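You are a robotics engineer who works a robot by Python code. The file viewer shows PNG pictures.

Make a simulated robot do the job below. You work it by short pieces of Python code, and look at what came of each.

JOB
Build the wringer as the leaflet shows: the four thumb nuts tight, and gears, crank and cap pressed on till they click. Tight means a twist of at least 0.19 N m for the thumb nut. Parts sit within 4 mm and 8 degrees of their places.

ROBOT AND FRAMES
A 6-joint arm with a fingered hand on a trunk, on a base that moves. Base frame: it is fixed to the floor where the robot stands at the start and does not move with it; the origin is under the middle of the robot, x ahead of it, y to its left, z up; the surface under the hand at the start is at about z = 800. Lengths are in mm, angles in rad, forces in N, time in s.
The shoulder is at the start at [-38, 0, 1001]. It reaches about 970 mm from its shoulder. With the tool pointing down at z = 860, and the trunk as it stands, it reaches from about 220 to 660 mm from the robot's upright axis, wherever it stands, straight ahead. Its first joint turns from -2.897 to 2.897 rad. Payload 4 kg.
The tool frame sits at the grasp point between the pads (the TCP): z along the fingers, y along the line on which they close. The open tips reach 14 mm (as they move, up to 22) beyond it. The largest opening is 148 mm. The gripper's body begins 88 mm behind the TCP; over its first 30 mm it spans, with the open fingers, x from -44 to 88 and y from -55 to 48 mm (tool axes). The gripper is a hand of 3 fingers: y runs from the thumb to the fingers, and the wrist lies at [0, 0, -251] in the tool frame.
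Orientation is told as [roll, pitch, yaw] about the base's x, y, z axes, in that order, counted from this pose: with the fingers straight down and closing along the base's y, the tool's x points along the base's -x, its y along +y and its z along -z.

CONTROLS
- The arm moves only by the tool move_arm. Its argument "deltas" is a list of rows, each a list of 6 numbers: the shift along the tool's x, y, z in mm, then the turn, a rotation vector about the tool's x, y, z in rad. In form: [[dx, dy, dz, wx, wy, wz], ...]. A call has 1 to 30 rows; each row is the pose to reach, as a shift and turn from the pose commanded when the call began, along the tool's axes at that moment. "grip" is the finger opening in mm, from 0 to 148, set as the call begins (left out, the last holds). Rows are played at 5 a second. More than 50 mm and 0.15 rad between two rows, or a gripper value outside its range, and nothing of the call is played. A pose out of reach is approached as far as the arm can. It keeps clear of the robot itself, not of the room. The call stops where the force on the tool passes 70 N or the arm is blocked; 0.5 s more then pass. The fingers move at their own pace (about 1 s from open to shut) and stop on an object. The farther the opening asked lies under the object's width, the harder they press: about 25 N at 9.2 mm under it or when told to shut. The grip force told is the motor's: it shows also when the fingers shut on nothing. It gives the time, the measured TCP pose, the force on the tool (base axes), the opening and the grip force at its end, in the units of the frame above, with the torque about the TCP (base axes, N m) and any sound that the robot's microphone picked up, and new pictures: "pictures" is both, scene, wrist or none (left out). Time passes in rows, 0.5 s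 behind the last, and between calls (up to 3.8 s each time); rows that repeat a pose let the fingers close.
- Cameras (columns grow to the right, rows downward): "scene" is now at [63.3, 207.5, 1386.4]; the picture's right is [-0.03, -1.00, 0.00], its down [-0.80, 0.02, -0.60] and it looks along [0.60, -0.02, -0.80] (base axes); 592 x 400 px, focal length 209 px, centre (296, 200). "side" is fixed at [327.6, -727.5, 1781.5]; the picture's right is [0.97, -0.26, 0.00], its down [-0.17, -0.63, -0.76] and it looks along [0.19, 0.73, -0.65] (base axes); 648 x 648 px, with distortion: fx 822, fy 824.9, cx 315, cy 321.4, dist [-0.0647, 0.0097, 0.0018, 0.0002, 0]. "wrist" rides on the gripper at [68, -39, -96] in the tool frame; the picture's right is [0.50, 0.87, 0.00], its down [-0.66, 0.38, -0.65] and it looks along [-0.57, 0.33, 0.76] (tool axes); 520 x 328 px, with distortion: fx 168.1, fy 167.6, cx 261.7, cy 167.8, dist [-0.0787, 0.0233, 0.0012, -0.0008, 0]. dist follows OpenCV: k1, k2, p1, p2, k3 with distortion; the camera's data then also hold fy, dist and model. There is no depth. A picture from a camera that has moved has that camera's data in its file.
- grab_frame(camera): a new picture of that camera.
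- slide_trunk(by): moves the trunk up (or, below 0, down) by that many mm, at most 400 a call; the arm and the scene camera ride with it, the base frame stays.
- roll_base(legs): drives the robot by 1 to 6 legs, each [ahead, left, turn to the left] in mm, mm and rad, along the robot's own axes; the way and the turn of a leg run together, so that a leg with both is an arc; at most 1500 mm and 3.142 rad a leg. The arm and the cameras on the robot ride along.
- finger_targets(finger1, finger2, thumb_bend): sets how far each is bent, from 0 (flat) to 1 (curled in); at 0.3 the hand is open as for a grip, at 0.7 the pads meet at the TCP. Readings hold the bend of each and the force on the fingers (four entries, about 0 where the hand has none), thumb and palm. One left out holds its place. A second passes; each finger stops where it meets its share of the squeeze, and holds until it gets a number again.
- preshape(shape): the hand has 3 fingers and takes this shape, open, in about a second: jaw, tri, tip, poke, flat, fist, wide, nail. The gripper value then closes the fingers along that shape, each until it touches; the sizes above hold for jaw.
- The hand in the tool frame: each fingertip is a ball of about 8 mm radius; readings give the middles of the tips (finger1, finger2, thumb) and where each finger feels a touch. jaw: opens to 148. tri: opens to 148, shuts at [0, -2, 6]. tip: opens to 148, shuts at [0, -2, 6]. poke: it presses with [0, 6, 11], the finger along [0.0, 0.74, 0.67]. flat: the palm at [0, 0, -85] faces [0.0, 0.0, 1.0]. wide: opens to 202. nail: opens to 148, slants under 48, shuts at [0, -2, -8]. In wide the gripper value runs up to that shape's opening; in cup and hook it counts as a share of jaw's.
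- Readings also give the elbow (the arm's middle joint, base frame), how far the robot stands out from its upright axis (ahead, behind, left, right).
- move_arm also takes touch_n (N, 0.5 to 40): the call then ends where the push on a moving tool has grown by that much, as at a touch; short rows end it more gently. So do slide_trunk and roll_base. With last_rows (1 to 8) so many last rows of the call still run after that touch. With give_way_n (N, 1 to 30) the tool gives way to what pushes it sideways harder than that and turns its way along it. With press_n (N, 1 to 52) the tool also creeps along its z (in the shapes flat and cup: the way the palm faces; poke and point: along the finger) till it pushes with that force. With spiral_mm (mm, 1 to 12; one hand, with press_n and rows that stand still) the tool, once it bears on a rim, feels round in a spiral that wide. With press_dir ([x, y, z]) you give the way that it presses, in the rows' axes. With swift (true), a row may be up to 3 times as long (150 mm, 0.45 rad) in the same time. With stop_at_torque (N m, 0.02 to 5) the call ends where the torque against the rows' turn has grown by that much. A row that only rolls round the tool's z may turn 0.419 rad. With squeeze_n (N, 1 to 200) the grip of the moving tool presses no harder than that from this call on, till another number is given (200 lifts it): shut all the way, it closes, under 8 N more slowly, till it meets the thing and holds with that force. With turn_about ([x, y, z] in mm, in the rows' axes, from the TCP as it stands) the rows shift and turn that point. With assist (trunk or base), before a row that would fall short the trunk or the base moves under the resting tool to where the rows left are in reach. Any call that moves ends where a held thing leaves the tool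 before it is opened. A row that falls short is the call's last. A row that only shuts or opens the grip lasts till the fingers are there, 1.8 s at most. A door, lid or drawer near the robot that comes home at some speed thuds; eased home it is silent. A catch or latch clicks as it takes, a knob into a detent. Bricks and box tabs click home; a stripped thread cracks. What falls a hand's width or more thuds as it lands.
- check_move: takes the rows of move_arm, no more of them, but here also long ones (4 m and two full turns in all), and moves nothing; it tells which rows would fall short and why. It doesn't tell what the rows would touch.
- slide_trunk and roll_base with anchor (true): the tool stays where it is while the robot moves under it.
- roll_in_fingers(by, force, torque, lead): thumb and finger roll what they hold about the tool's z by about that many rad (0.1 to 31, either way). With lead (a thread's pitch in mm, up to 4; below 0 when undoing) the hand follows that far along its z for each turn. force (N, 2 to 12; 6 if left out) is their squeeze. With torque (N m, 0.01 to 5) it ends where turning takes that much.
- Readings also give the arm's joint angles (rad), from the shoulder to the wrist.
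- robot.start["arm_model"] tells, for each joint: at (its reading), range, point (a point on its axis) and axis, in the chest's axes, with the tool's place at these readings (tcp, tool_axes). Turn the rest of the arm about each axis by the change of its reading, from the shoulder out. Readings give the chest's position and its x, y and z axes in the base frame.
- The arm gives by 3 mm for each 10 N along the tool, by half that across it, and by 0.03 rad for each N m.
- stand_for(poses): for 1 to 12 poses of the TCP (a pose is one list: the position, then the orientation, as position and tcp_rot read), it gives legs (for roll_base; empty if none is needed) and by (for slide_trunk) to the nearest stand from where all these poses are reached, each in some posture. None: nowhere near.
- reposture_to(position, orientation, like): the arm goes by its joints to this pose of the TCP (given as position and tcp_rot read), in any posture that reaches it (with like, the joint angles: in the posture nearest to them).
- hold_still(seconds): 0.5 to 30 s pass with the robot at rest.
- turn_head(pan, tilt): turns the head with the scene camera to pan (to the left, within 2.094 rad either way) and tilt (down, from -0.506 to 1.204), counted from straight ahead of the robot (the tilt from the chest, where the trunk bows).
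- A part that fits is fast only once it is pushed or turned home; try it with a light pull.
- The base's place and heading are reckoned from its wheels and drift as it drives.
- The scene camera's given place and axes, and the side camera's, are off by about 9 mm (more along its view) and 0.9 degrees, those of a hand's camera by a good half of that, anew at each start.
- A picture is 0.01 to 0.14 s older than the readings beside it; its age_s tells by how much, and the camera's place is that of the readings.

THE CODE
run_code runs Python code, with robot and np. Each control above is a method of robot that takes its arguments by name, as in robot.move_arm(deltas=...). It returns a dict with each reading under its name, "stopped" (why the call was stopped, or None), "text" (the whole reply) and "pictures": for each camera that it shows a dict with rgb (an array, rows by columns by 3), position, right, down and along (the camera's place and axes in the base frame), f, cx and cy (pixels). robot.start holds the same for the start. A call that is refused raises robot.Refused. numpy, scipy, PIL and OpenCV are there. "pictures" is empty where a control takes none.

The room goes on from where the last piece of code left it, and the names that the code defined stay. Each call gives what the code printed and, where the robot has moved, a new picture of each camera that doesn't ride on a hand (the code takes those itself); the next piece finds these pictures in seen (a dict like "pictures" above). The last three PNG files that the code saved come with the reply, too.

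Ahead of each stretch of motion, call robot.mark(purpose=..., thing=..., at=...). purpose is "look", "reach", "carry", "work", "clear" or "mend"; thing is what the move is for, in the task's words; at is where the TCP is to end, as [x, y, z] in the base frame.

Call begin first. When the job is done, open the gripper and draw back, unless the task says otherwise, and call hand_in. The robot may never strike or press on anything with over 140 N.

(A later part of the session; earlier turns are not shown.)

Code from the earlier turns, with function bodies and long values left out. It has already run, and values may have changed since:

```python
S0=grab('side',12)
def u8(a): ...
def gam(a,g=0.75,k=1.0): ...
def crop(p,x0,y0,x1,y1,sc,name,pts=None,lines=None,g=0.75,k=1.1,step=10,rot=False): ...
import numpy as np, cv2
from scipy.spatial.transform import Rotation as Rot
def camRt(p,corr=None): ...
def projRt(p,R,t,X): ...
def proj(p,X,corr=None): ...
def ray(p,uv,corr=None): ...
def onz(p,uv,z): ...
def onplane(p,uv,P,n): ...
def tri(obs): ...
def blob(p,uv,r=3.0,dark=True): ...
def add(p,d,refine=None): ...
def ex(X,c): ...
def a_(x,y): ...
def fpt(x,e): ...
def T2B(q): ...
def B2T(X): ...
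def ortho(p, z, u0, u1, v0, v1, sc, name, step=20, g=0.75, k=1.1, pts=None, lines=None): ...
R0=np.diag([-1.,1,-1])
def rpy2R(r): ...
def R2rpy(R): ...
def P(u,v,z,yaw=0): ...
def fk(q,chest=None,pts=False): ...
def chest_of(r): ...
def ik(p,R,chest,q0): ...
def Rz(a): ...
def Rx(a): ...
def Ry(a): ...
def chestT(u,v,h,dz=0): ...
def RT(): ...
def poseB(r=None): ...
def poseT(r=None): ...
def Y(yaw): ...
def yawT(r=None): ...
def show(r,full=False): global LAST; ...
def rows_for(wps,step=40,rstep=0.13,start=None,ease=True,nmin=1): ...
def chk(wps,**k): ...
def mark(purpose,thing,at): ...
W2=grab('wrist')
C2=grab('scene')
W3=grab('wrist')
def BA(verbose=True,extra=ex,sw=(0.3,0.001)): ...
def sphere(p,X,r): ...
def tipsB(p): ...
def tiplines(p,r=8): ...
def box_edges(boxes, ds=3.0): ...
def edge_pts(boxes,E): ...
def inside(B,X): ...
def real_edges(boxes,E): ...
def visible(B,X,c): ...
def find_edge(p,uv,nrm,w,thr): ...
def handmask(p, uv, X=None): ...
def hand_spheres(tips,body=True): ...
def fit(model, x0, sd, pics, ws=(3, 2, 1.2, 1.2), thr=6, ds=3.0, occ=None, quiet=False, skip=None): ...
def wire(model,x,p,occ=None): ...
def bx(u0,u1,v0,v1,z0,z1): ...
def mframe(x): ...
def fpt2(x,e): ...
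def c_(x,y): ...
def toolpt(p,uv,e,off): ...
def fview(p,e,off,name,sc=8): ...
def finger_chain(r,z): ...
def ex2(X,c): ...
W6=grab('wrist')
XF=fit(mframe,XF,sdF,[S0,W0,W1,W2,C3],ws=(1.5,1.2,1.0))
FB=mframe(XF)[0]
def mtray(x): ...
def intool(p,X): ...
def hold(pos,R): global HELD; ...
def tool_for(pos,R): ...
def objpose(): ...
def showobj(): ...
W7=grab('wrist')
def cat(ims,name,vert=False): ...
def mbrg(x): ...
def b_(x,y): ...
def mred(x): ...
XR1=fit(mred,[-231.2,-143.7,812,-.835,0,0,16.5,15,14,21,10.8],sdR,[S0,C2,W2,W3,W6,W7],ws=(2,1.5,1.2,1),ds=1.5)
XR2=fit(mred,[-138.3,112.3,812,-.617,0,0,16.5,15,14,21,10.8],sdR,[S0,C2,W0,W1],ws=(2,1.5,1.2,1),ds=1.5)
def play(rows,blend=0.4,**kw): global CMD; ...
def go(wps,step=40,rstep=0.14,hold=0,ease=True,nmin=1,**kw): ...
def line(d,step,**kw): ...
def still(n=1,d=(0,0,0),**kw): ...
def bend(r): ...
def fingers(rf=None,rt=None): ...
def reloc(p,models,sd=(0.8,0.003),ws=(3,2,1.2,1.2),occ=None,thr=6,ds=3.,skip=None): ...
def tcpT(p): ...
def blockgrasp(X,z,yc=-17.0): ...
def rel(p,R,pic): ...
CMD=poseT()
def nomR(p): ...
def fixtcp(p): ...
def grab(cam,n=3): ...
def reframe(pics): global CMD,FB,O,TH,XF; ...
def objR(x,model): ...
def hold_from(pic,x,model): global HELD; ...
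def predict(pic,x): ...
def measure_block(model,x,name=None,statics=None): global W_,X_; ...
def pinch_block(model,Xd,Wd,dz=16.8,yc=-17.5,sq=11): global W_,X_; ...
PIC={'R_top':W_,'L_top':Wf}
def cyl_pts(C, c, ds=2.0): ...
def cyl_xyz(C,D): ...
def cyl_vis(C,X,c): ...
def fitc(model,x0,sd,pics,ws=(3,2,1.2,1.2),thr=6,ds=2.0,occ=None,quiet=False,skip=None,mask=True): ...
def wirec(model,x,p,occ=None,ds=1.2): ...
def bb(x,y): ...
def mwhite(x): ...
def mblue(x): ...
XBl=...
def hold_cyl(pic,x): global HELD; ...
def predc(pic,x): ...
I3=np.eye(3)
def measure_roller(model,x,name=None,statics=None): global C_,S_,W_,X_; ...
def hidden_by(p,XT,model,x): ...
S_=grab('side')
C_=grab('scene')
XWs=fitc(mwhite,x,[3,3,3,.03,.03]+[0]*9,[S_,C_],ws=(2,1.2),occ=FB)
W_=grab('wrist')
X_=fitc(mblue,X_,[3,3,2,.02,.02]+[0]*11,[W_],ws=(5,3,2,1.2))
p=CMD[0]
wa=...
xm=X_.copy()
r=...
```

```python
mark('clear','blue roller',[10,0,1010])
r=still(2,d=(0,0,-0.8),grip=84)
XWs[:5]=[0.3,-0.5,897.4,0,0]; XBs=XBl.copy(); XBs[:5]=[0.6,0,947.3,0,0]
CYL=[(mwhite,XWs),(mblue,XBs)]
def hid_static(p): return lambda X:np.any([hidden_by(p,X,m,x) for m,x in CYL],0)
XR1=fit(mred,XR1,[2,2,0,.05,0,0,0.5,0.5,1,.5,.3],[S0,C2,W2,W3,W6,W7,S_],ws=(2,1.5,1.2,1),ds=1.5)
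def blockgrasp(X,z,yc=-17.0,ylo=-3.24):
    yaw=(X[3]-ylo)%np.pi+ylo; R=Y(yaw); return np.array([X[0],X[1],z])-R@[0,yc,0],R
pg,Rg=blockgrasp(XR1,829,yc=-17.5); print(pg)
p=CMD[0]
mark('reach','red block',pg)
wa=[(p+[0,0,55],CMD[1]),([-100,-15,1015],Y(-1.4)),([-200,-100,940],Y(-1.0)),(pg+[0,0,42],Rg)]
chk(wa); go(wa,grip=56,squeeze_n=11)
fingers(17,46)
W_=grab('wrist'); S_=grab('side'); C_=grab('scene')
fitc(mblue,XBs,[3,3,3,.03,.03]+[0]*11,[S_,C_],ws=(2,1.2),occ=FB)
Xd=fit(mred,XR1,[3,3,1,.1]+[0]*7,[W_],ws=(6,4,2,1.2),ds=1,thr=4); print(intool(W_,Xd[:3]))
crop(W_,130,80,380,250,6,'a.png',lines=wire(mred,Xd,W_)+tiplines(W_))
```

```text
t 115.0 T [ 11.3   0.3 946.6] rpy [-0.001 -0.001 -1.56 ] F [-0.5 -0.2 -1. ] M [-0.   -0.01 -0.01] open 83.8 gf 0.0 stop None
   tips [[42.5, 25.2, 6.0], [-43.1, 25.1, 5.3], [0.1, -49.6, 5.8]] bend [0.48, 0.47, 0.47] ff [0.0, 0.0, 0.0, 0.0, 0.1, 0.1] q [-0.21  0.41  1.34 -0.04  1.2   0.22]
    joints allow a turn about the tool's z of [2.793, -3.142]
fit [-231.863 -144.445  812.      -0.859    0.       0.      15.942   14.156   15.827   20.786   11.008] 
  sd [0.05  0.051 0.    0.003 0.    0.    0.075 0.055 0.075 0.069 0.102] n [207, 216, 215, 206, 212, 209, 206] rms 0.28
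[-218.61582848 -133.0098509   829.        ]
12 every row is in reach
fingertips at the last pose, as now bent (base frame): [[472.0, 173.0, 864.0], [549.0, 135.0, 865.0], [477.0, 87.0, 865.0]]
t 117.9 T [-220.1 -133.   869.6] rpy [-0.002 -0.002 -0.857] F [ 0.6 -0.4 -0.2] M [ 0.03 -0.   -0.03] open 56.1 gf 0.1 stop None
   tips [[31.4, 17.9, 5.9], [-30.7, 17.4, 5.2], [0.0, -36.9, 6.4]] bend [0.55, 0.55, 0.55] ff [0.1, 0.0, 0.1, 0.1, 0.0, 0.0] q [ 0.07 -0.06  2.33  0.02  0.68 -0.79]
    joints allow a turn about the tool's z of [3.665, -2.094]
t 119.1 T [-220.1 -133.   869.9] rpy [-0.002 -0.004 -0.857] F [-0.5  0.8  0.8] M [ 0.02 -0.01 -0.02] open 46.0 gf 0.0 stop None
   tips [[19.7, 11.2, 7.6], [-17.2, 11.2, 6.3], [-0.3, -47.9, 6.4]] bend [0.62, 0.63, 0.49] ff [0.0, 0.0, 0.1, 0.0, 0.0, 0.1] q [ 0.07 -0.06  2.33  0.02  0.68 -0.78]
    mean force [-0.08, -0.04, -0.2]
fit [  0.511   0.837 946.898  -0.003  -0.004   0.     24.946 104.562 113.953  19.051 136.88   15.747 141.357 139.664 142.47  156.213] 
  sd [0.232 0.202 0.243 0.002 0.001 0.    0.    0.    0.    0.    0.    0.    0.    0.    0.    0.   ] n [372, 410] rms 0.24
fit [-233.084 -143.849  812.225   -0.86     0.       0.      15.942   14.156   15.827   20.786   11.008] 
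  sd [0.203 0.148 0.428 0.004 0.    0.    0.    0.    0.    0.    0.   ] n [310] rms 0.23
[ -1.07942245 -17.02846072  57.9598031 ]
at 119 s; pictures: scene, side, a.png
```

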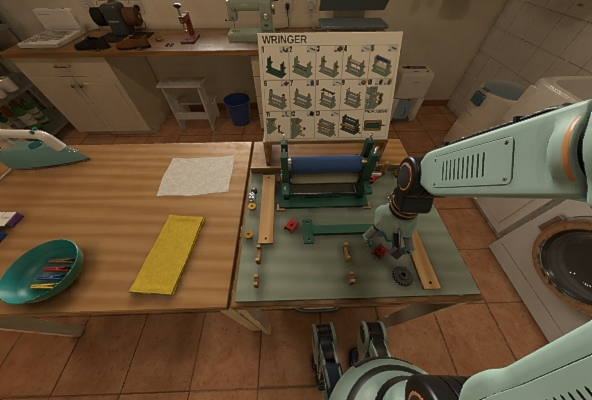

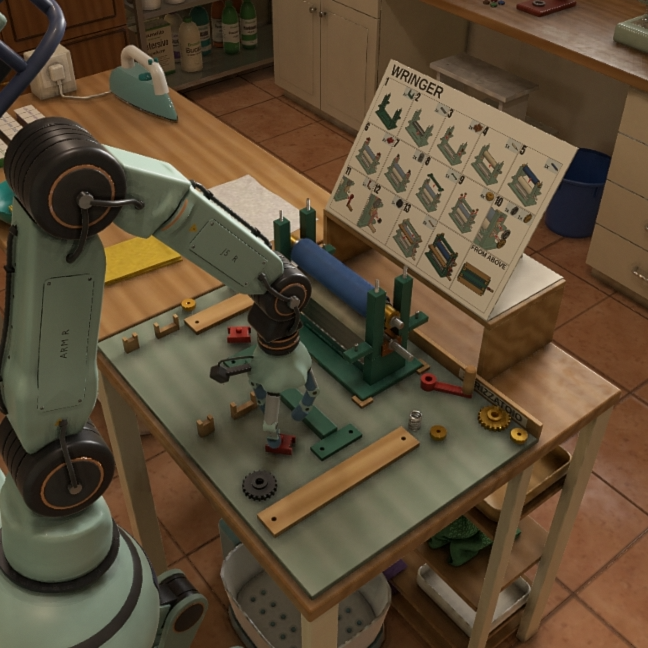

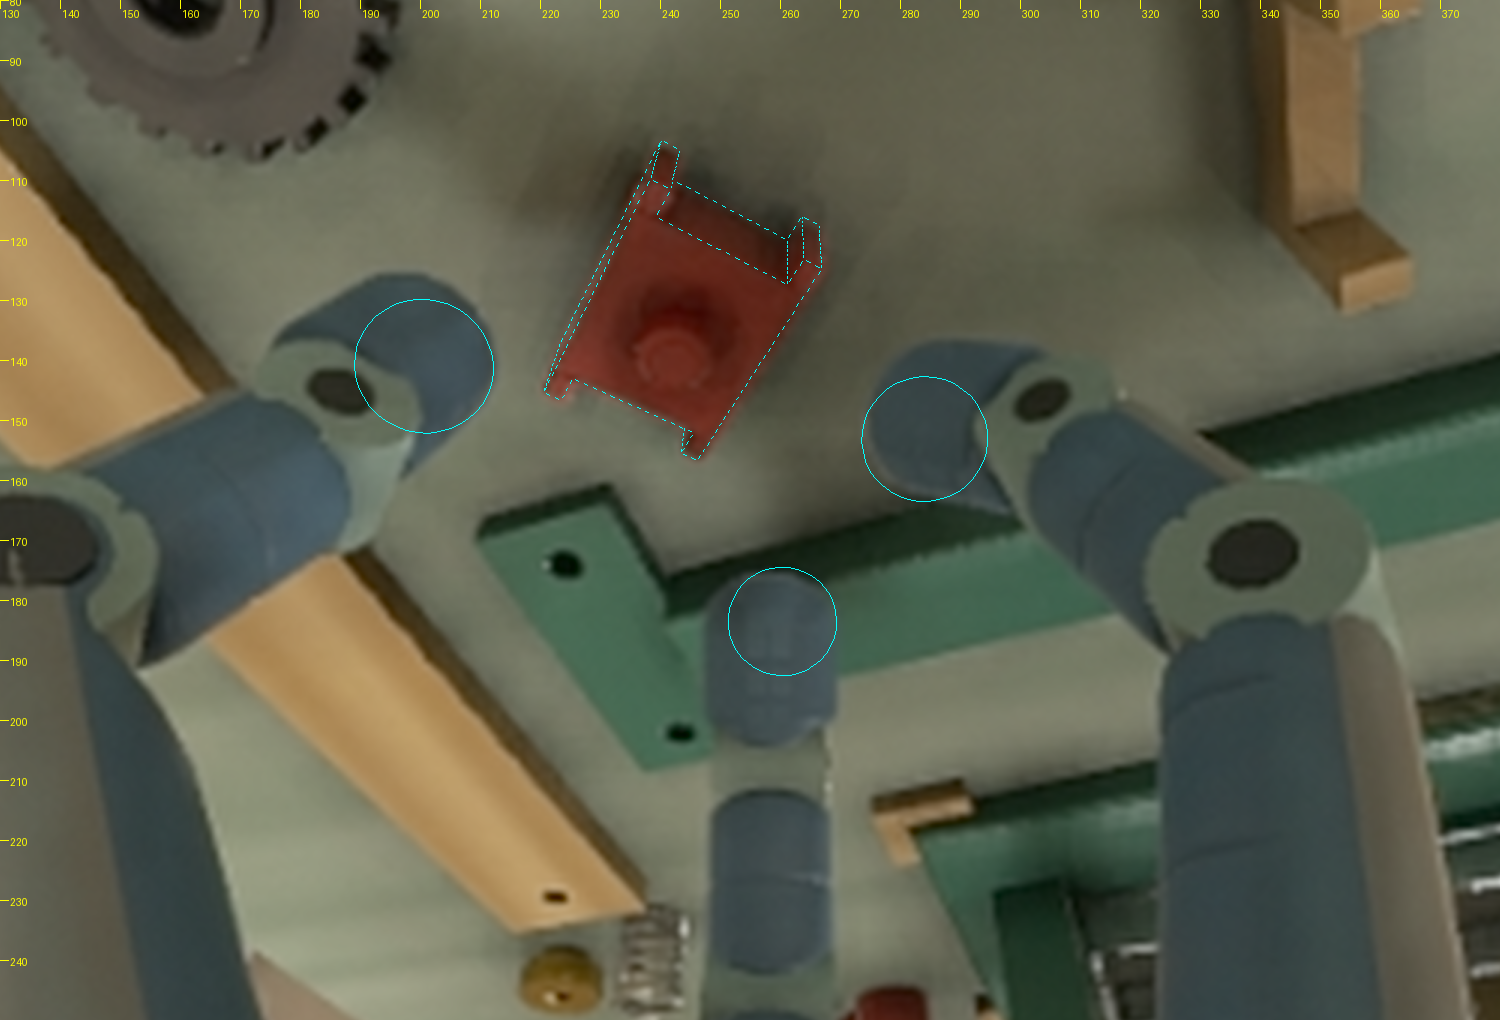

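```python
PIC['red1_hover']=W_
ok=pinch_block(mred,Xd,W_,dz=18)
assert ok
def measure_block(model,x,name=None,statics=None):
    global W_,X_
    W_=grab('wrist'); reloc(W_,statics or [mframe(XF)],ws=(4,3,2,1.2),skip=hid_static(W_))
    X_=fit(model,predict(W_,x),[2,2,2,.05,.1,.1]+[0]*(len(x)-6),[W_],ws=(3,2,1.2),ds=1,thr=4,occ=FB,quiet=True); print('obj',X_[:6].round(3),'in tool',intool(W_,X_[:3]).round(2))
    hold_from(W_,X_,model)
    if name: crop(W_,150,70,370,230,7,name,lines=wire(model,X_,W_,FB)+wire(mframe,XF,W_))
    return X_
pt,Rt=tool_for([0,-125,1024],Rz(0)); print(pt,Rot.from_matrix(Rt@R0.T).as_euler('xyz'))
mark('carry','red block',pt-[0,0,56])
p=CMD[0]
wa=[(p+[0,0,50],CMD[1]),([-165,-125,1010],Y(-0.5)),([-60,-115,1078],Y(-0.1)),(pt+[0,0,32],Rt),(pt,Rt)]
chk(wa); go(wa)
measure_block(mred,X_,'a.png')
if np.abs(X_[:2]-[0,-125]).max()<5:
    go([rel(*tool_for([0,-125,1015],Rz(0)),W_)],step=4)
    measure_block(mred,X_,'a.png')
```

```text
t 121.0 T [-217.2 -134.   830.5] rpy [-0.002 -0.004 -0.857] F [ 0.6 -0.2 -0.4] M [ 0.01 -0.04 -0.02] open 42.7 gf 0.0 stop None
   tips [[15.5, 9.5, 6.8], [-15.1, 9.9, 6.0], [-0.3, -47.9, 6.4]] bend [0.65, 0.65, 0.49] ff [0.0, 0.0, 0.0, 0.1, 0.0, 0.0] q [ 0.07  0.04  2.35  0.02  0.55 -0.79]
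    joints allow a turn about the tool's z of [3.665, -2.094]
[  1.65013364 -18.58198118  18.22186324]
t 122.3 T [-217.7 -134.2  830.8] rpy [-0.002 -0.004 -0.857] F [-1.2 -0.7  1.3] M [ 0.02  0.02 -0.01] open 28.8 gf 6.4 stop None
   tips [[15.4, 11.4, 6.5], [-15.0, 11.2, 5.4], [-0.1, -30.3, 7.5]] bend [0.64, 0.64, 0.6] ff [2.5, 3.2, 0.1, 0.0, 6.5, 0.1] q [ 0.07  0.04  2.35  0.02  0.55 -0.79]
    mean force [-0.31, -0.4, -0.04]
    touch [[15.0, 5.5, 6.6], [-14.6, 4.9, 6.0], [-0.3, -24.2, 8.1]]
fit [-227.567 -139.49   811.822   -0.845   -0.001    0.001   15.942   14.156   15.827   20.786   11.008] 
  sd [0.32  0.2   0.377 0.005 0.01  0.008 0.    0.    0.    0.    0.   ] n [230] rms 0.26
[  0.66220183 -10.95033296  18.95191695]
[   0.7443529  -114.02938274 1042.93713165] [-0.00151015 -0.00278855 -0.01229674]
12 every row is in reach
fingertips at the last pose, as now bent (base frame): [[676.0, 237.0, 1037.0], [704.0, 249.0, 1037.0], [705.0, 205.0, 1035.0]]
t 125.1 T [   0.6 -115.8 1043.8] rpy [-0.004 -0.005 -0.012] F [ 0.8  0.6 -2.1] M [ 0.    0.03 -0.01] open 28.0 gf 8.8 stop None
   tips [[15.6, 8.6, 6.7], [-15.5, 8.2, 6.3], [-0.1, -30.7, 7.9]] bend [0.64, 0.65, 0.6] ff [4.3, 4.3, 0.0, 0.0, 8.5, 0.0] q [ 0.01  0.29  1.25 -0.    1.4  -1.56]
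    touch [[15.5, 3.5, 6.9], [-15.3, 3.7, 5.6], [-0.5, -26.2, 7.3]]
    joints allow a turn about the tool's z of [4.538, -1.396]
reloc n 924 rms 0.41 dTCP [0.07 0.42 0.81] drot [-0.0018  0.0081 -0.0044]
obj [  -0.4   -125.728 1024.019   -0.011    0.029   -0.05 ] in tool [ -0.5  -11.2   20.05]
t 126.4 T [   2.7 -113.2 1035.4] rpy [-0.029  0.042 -0.007] F [ 0.6 -0.2 -0.9] M [-0.02 -0.   -0.01] open 28.0 gf 8.9 stop None
   tips [[15.6, 8.6, 6.7], [-15.5, 8.2, 6.3], [-0.1, -30.7, 7.9]] bend [0.64, 0.65, 0.6] ff [4.3, 4.3, 0.0, 0.1, 8.6, 0.0] q [-0.01  0.33  1.21 -0.03  1.45 -1.54]
    touch [[14.9, 2.7, 6.8], [-15.3, 4.5, 7.1], [-0.3, -26.8, 7.9]]
    joints allow a turn about the tool's z of [4.538, -1.396]
reloc n 905 rms 0.44 dTCP [1.26 1.11 0.11] drot [-0.0082  0.008  -0.0042]
obj [   0.272 -124.341 1016.33    -0.001   -0.001   -0.009] in tool [ -0.77 -11.12  20.15]
at 126 s; pictures: scene, side, a.png
```

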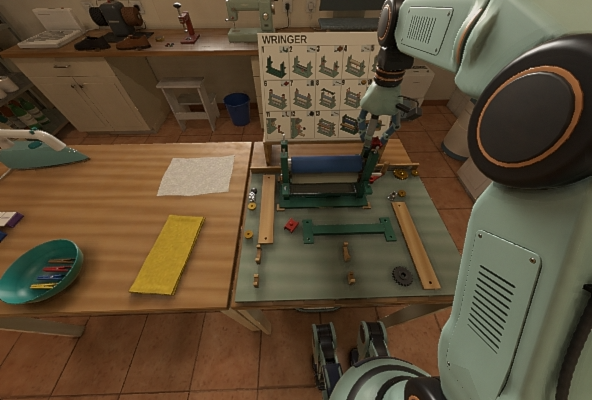

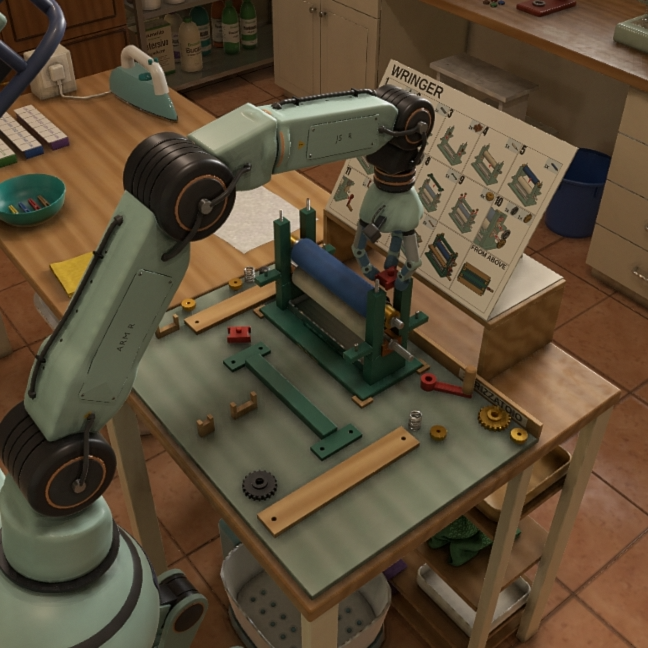

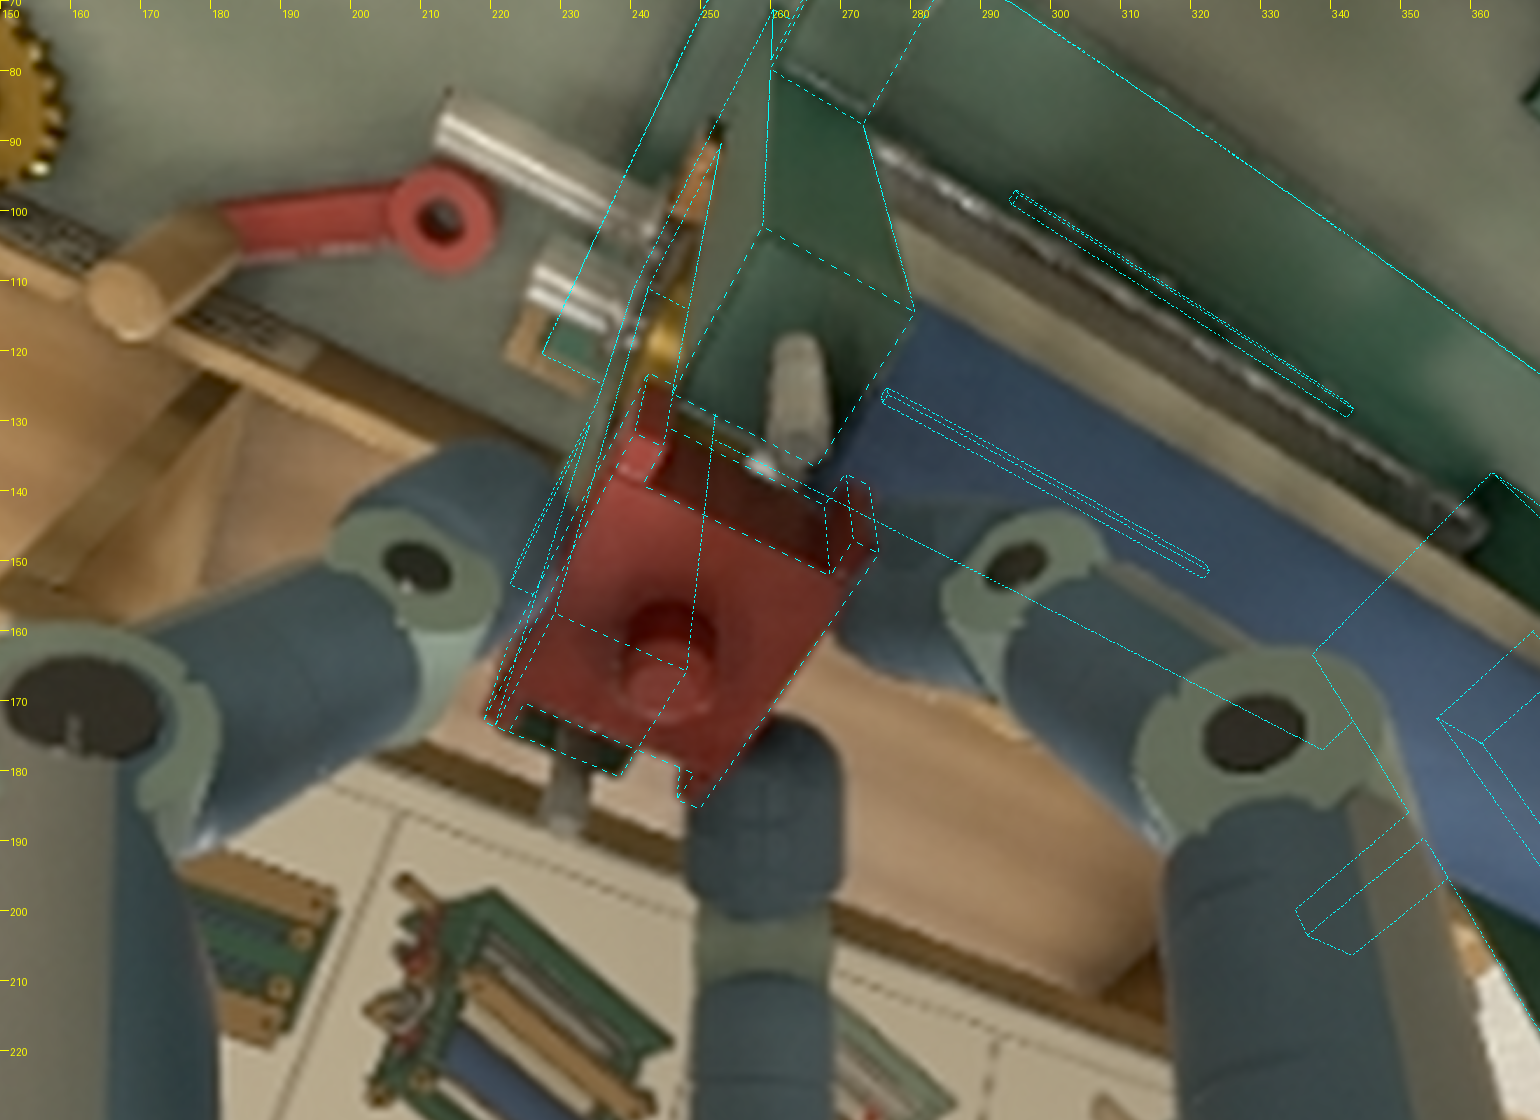

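```python
PIC['R_top2']=W_
def feed(v,zend):
    r=go([rel(*tool_for([0,v,1013.8],Rz(0)),W_),rel(*tool_for([0,v,1003],Rz(0)),W_)],step=1.6,ease=False,touch_n=2.5)
    if r['stopped']: return r
    r=line([0,0,-(1003-zend-8)],5,touch_n=3)
    if r['stopped']: return r
    return line([0,0,-11],1.4,touch_n=2.5)
r=feed(-125,963.3)
measure_block(mred,X_,None)
S_=grab('side'); C_=grab('scene')
Xs=fit(mred,X_,[2,2,2,.05,.05,.05]+[0]*5,[S_,C_],ws=(2,1.2),ds=1,thr=4,occ=FB)
crop(S_,350,240,440,350,11,'a.png',lines=wire(mred,Xs,S_,FB))
```

```text
t 128.5 T [   1.9 -113.7 1025.3] rpy [-0.029  0.052  0.002] F [ 0.6  0.3 -1.2] M [ 0.04 -0.03  0.02] open 28.0 gf 9.4 stop stopped in row 8: the force on the tool changed by as much as was asked; the commanded pose now lies on the row's line, as far along as the tool got
   tips [[15.6, 8.6, 6.7], [-15.5, 8.2, 6.3], [-0.1, -30.7, 7.9]] bend [0.65, 0.65, 0.6] ff [4.7, 4.4, 0.0, 0.0, 8.6, 0.0] q [-0.    0.34  1.23 -0.03  1.43 -1.55]
    touch [[15.8, 3.0, 6.8], [-14.7, 4.0, 6.0], [-0.5, -26.2, 8.5]]
    joints allow a turn about the tool's z of [4.538, -1.396]
    stopped in row 8 the force on the tool changed by as much as was asked; the commanded pose now lies on the row's line, as far along as the tool got
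reloc n 909 rms 0.44 dTCP [ 2.28 -0.47  0.24] drot [-0.0027  0.0073 -0.0018]
obj [   1.196 -124.66  1003.814    0.007    0.013   -0.01 ] in tool [ -1.27 -10.98  20.58]
fit [   1.266 -124.677 1004.327   -0.01     0.003   -0.02    15.942   14.156   15.827   20.786   11.008] 
  sd [0.367 0.321 0.333 0.011 0.017 0.015 0.    0.    0.    0.    0.   ] n [188, 131] rms 0.27
at 129 s; pictures: scene, side, a.png
```

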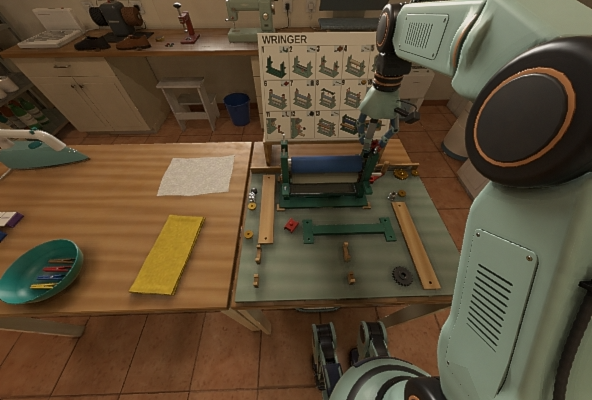

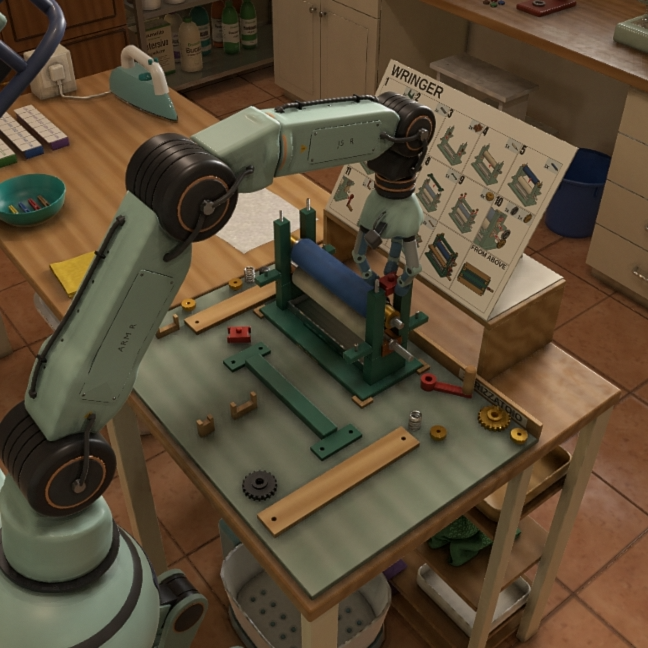

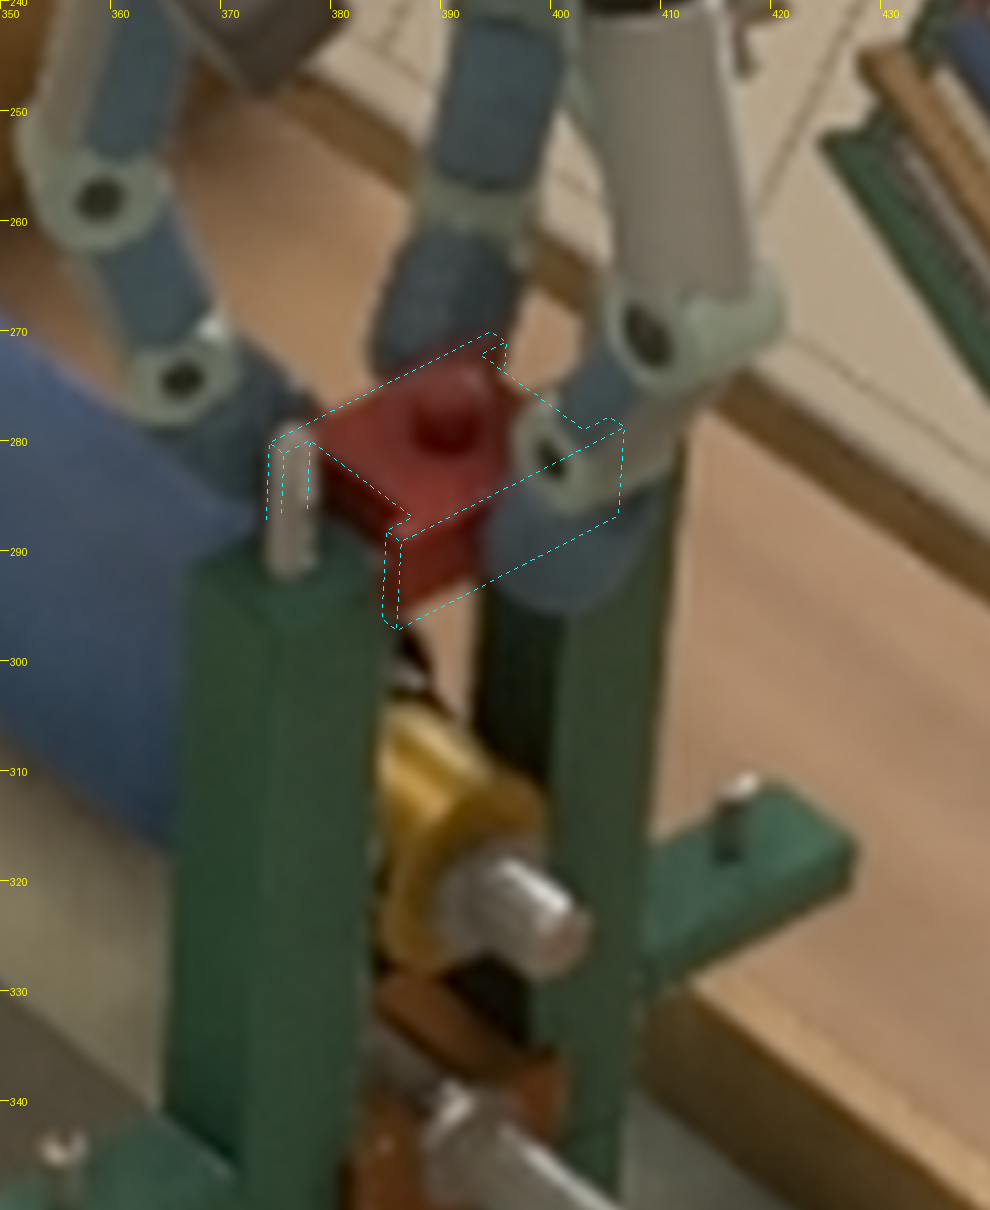

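```python
r=go([rel(*tool_for([0.2,-124.5,1000],Rz(0)),W_),rel(*tool_for([0.2,-124.5,972],Rz(0)),W_)],step=3.5,ease=False,touch_n=5)
if not r['stopped']: r=line([0,0,-11],1.4,touch_n=3)
measure_block(mred,X_,None)
S_=grab('side'); C_=grab('scene')
Xs=fit(mred,X_,[2,2,2,.05,.05,.05]+[0]*5,[S_,C_],ws=(2,1.2),ds=1,thr=4,occ=FB)
crop(S_,350,240,440,350,11,'a.png',lines=wire(mred,Xs,S_,FB))
```

```text
t 130.9 T [   1.4 -113.9  994.5] rpy [-0.043  0.059 -0.007] F [ 0.4  2.8 -0.1] M [ 0.02 -0.03  0.05] open 28.1 gf 9.3 stop None
   tips [[15.6, 8.6, 6.7], [-15.5, 8.2, 6.3], [-0.1, -30.7, 7.9]] bend [0.65, 0.65, 0.6] ff [4.9, 5.1, 0.0, 0.0, 8.0, 0.0] q [-0.01  0.36  1.29 -0.04  1.36 -1.53]
    touch [[14.9, 2.6, 7.2], [-15.7, 4.1, 5.6], [0.0, -25.9, 8.4]]
    joints allow a turn about the tool's z of [4.538, -1.396]
t 132.7 T [   2.1 -113.7  988.5] rpy [-0.044  0.059 -0.007] F [2.1 0.9 0.5] M [ 0.02 -0.05 -0.01] open 28.0 gf 8.5 stop stopped in row 7: the force on the tool changed by as much as was asked; the commanded pose now lies on the row's line, as far along as the tool got
   tips [[15.5, 9.6, 6.7], [-15.1, 10.4, 7.4], [-0.1, -30.7, 7.9]] bend [0.64, 0.64, 0.6] ff [4.9, 4.7, 0.1, 0.1, 7.4, 0.0] q [-0.01  0.36  1.3  -0.04  1.35 -1.53]
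    touch [[13.1, 4.6, 9.8], [-13.8, 7.4, 10.2], [0.6, -24.3, 7.8]]
    joints allow a turn about the tool's z of [4.538, -1.396]
    stopped in row 7 the force on the tool changed by as much as was asked; the commanded pose now lies on the row's line, as far along as the tool got
reloc n 920 rms 0.44 dTCP [0.72 0.71 2.16] drot [-0.0087  0.0065 -0.0037]
obj [  -0.897 -125.31   970.547    0.006   -0.056    0.054] in tool [  0.41 -11.68  19.65]
fit [  -0.113 -124.422  968.869   -0.007    0.009    0.077   15.942   14.156   15.827   20.786   11.008] 
  sd [0.613 0.553 0.577 0.015 0.028 0.022 0.    0.    0.    0.    0.   ] n [98, 46] rms 0.21
at 133 s; pictures: scene, side, a.png
```

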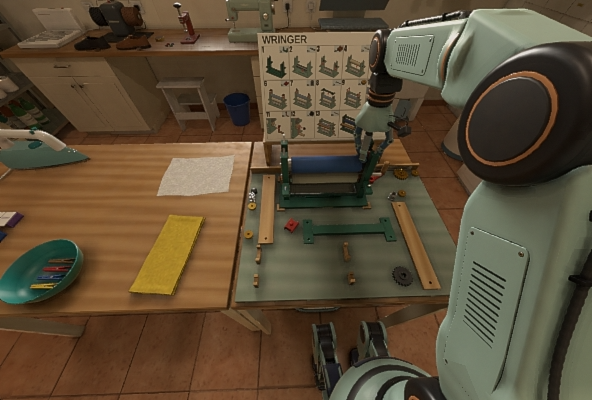

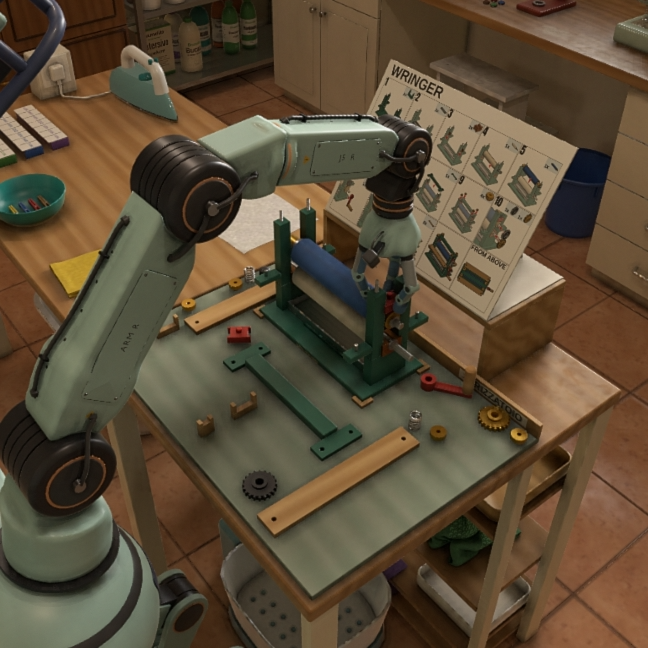

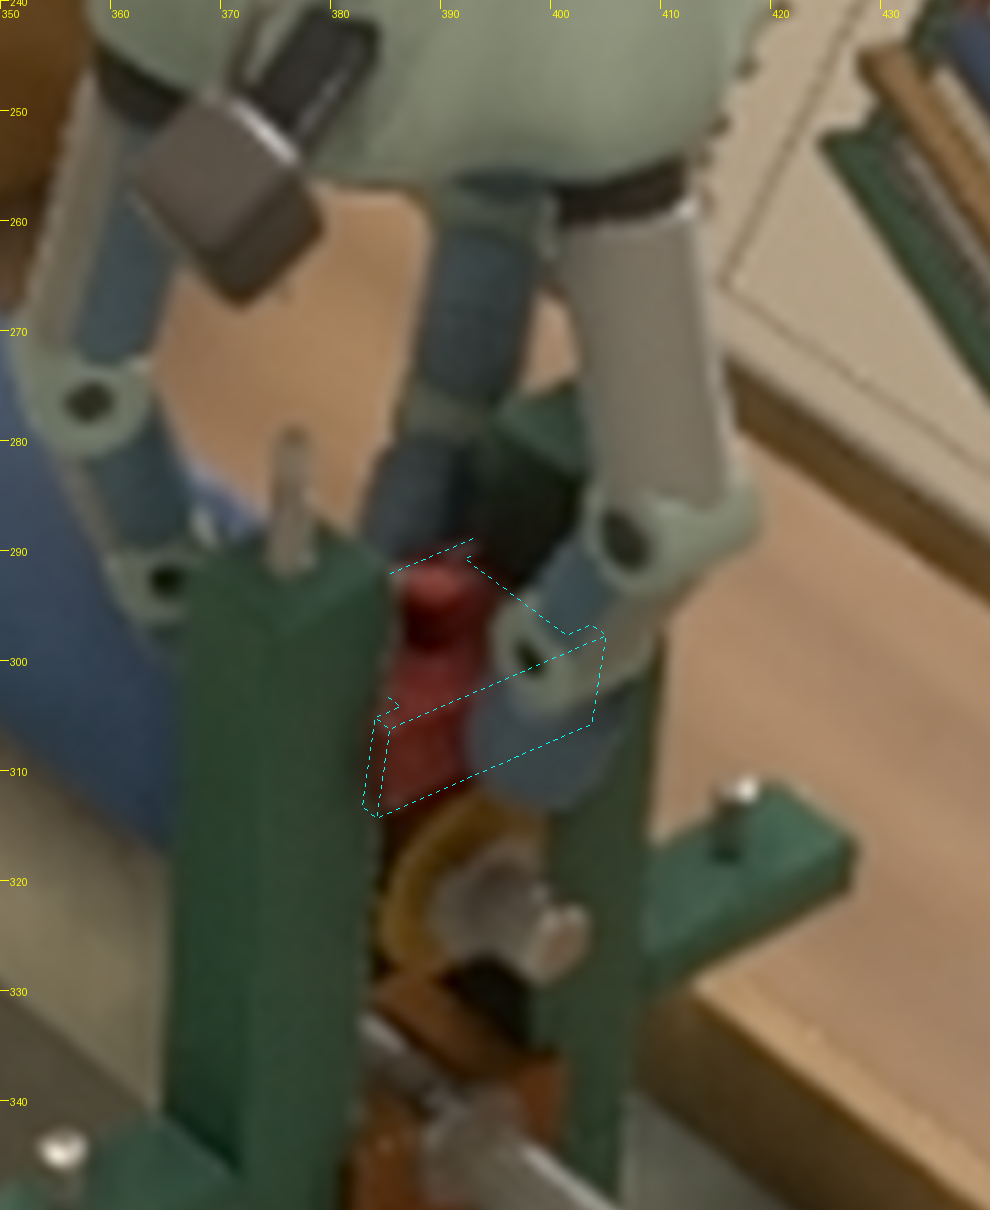

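```python
mark('clear','red block',[0,-114,1060])
r=still(2,d=(0,0,0.5),grip=68)
S_=grab('side')
crop(S_,350,240,440,350,11,'a.png')
XR2=fit(mred,np.r_[XR2[:6],XR1[6:]],[3,3,0,.1]+[0]*7,[S_,C_,PIC['white_hover'],PIC['R_low']],ws=(3,2,1.2,1),ds=1.5)
fingers(17,46)
pg,Rg=blockgrasp(XR2,829,yc=-17.5); print(pg)
p=CMD[0]
mark('reach','red block',pg)
wa=[(p+[0,0,45],CMD[1]),(p+[-2,2,82],Y(0)),([-110,-20,1055],Y(-0.25)),([-135,105,950],Y(-0.55)),(pg+[0,0,42],Rg)]
chk(wa); go(wa)
W_=grab('wrist'); S_=grab('side'); C_=grab('scene')
Xd=fit(mred,XR2,[3,3,1,.1]+[0]*7,[W_],ws=(6,4,2,1.2),ds=1,thr=4); print(intool(W_,Xd[:3]))
crop(W_,0,0,520,328,3,'b.png',lines=wire(mred,Xd,W_)+tiplines(W_),step=20)
x=XR1.copy(); x[:6]=[0,-125,964,0,0,0]
XsRr=fit(mred,x,[2,2,2,.05,.1,.1]+[0]*5,[S_,C_],ws=(2,1.2),ds=1,thr=4,occ=FB)
crop(S_,350,260,440,370,11,'c.png',lines=wire(mred,XsRr,S_,FB))
```

```text
t 134.3 T [   0.3 -114.   988.4] rpy [-0.045  0.058 -0.006] F [0.6 0.5 0. ] M [0. 0. 0.] open 68.4 gf 0.1 stop None
   tips [[37.7, 21.3, 5.9], [-35.8, 20.4, 6.8], [0.3, -43.4, 5.7]] bend [0.51, 0.52, 0.51] ff [0.1, 0.1, 0.1, 0.0, 0.0, 0.1] q [-0.01  0.36  1.3  -0.05  1.35 -1.53]
    joints allow a turn about the tool's z of [4.538, -1.396]
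fit [-139.401  110.459  812.      -0.618    0.       0.      15.942   14.156   15.827   20.786   11.008] 
  sd [0.099 0.089 0.    0.004 0.    0.    0.    0.    0.    0.    0.   ] n [209, 209, 45, 179] rms 0.28
t 135.6 T [   0.3 -114.   988.4] rpy [-0.045  0.058 -0.006] F [-0.3  0.5 -0.3] M [-0.01  0.   -0.01] open 48.3 gf 0.1 stop None
   tips [[22.3, 12.8, 6.9], [-21.4, 12.5, 7.6], [0.3, -46.0, 5.6]] bend [0.6, 0.61, 0.49] ff [0.0, 0.0, 0.1, 0.0, 0.1, 0.1] q [-0.01  0.36  1.3  -0.05  1.35 -1.53]
    mean force [-0.26, -0.22, 0.15]
[-129.26466005  124.72435609  829.        ]
14 every row is in reach
fingertips at the last pose, as now bent (base frame): [[464.0, 423.0, 865.0], [506.0, 413.0, 865.0], [472.0, 361.0, 866.0]]
t 138.9 T [-133.4  125.7  877.7] rpy [ 0.025 -0.023 -0.627] F [-13.9  -2.5  17.1] M [-0.01 -1.32 -0.19] open 42.0 gf 12.2 stop None
   tips [[15.0, 8.1, 6.2], [-9.6, 4.8, 5.5], [0.3, -46.0, 5.6]] bend [0.65, 0.69, 0.49] ff [0.0, 24.0, 0.1, 0.0, 0.0, 0.0] q [-0.55  0.27  1.84 -0.16  0.84 -0.3 ]
    touch [None, [-43.0, 25.2, -32.2], None]
    joints allow a turn about the tool's z of [3.316, -2.618]
fit [-139.713  109.547  810.827   -0.619    0.       0.      15.942   14.156   15.827   20.786   11.008] 
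  sd [0.246 0.093 0.449 0.004 0.    0.    0.    0.    0.    0.    0.   ] n [312] rms 0.27
[ -4.53717417 -17.406614    67.62672659]
fit [   1.823 -125.067  964.304   -0.002   -0.023   -0.057   15.942   14.156   15.827   20.786   11.008] 
  sd [0.373 0.378 0.32  0.011 0.017 0.017 0.    0.    0.    0.    0.   ] n [182, 140] rms 0.2
at 139 s; pictures: scene, side, a.png, b.png, c.png
```

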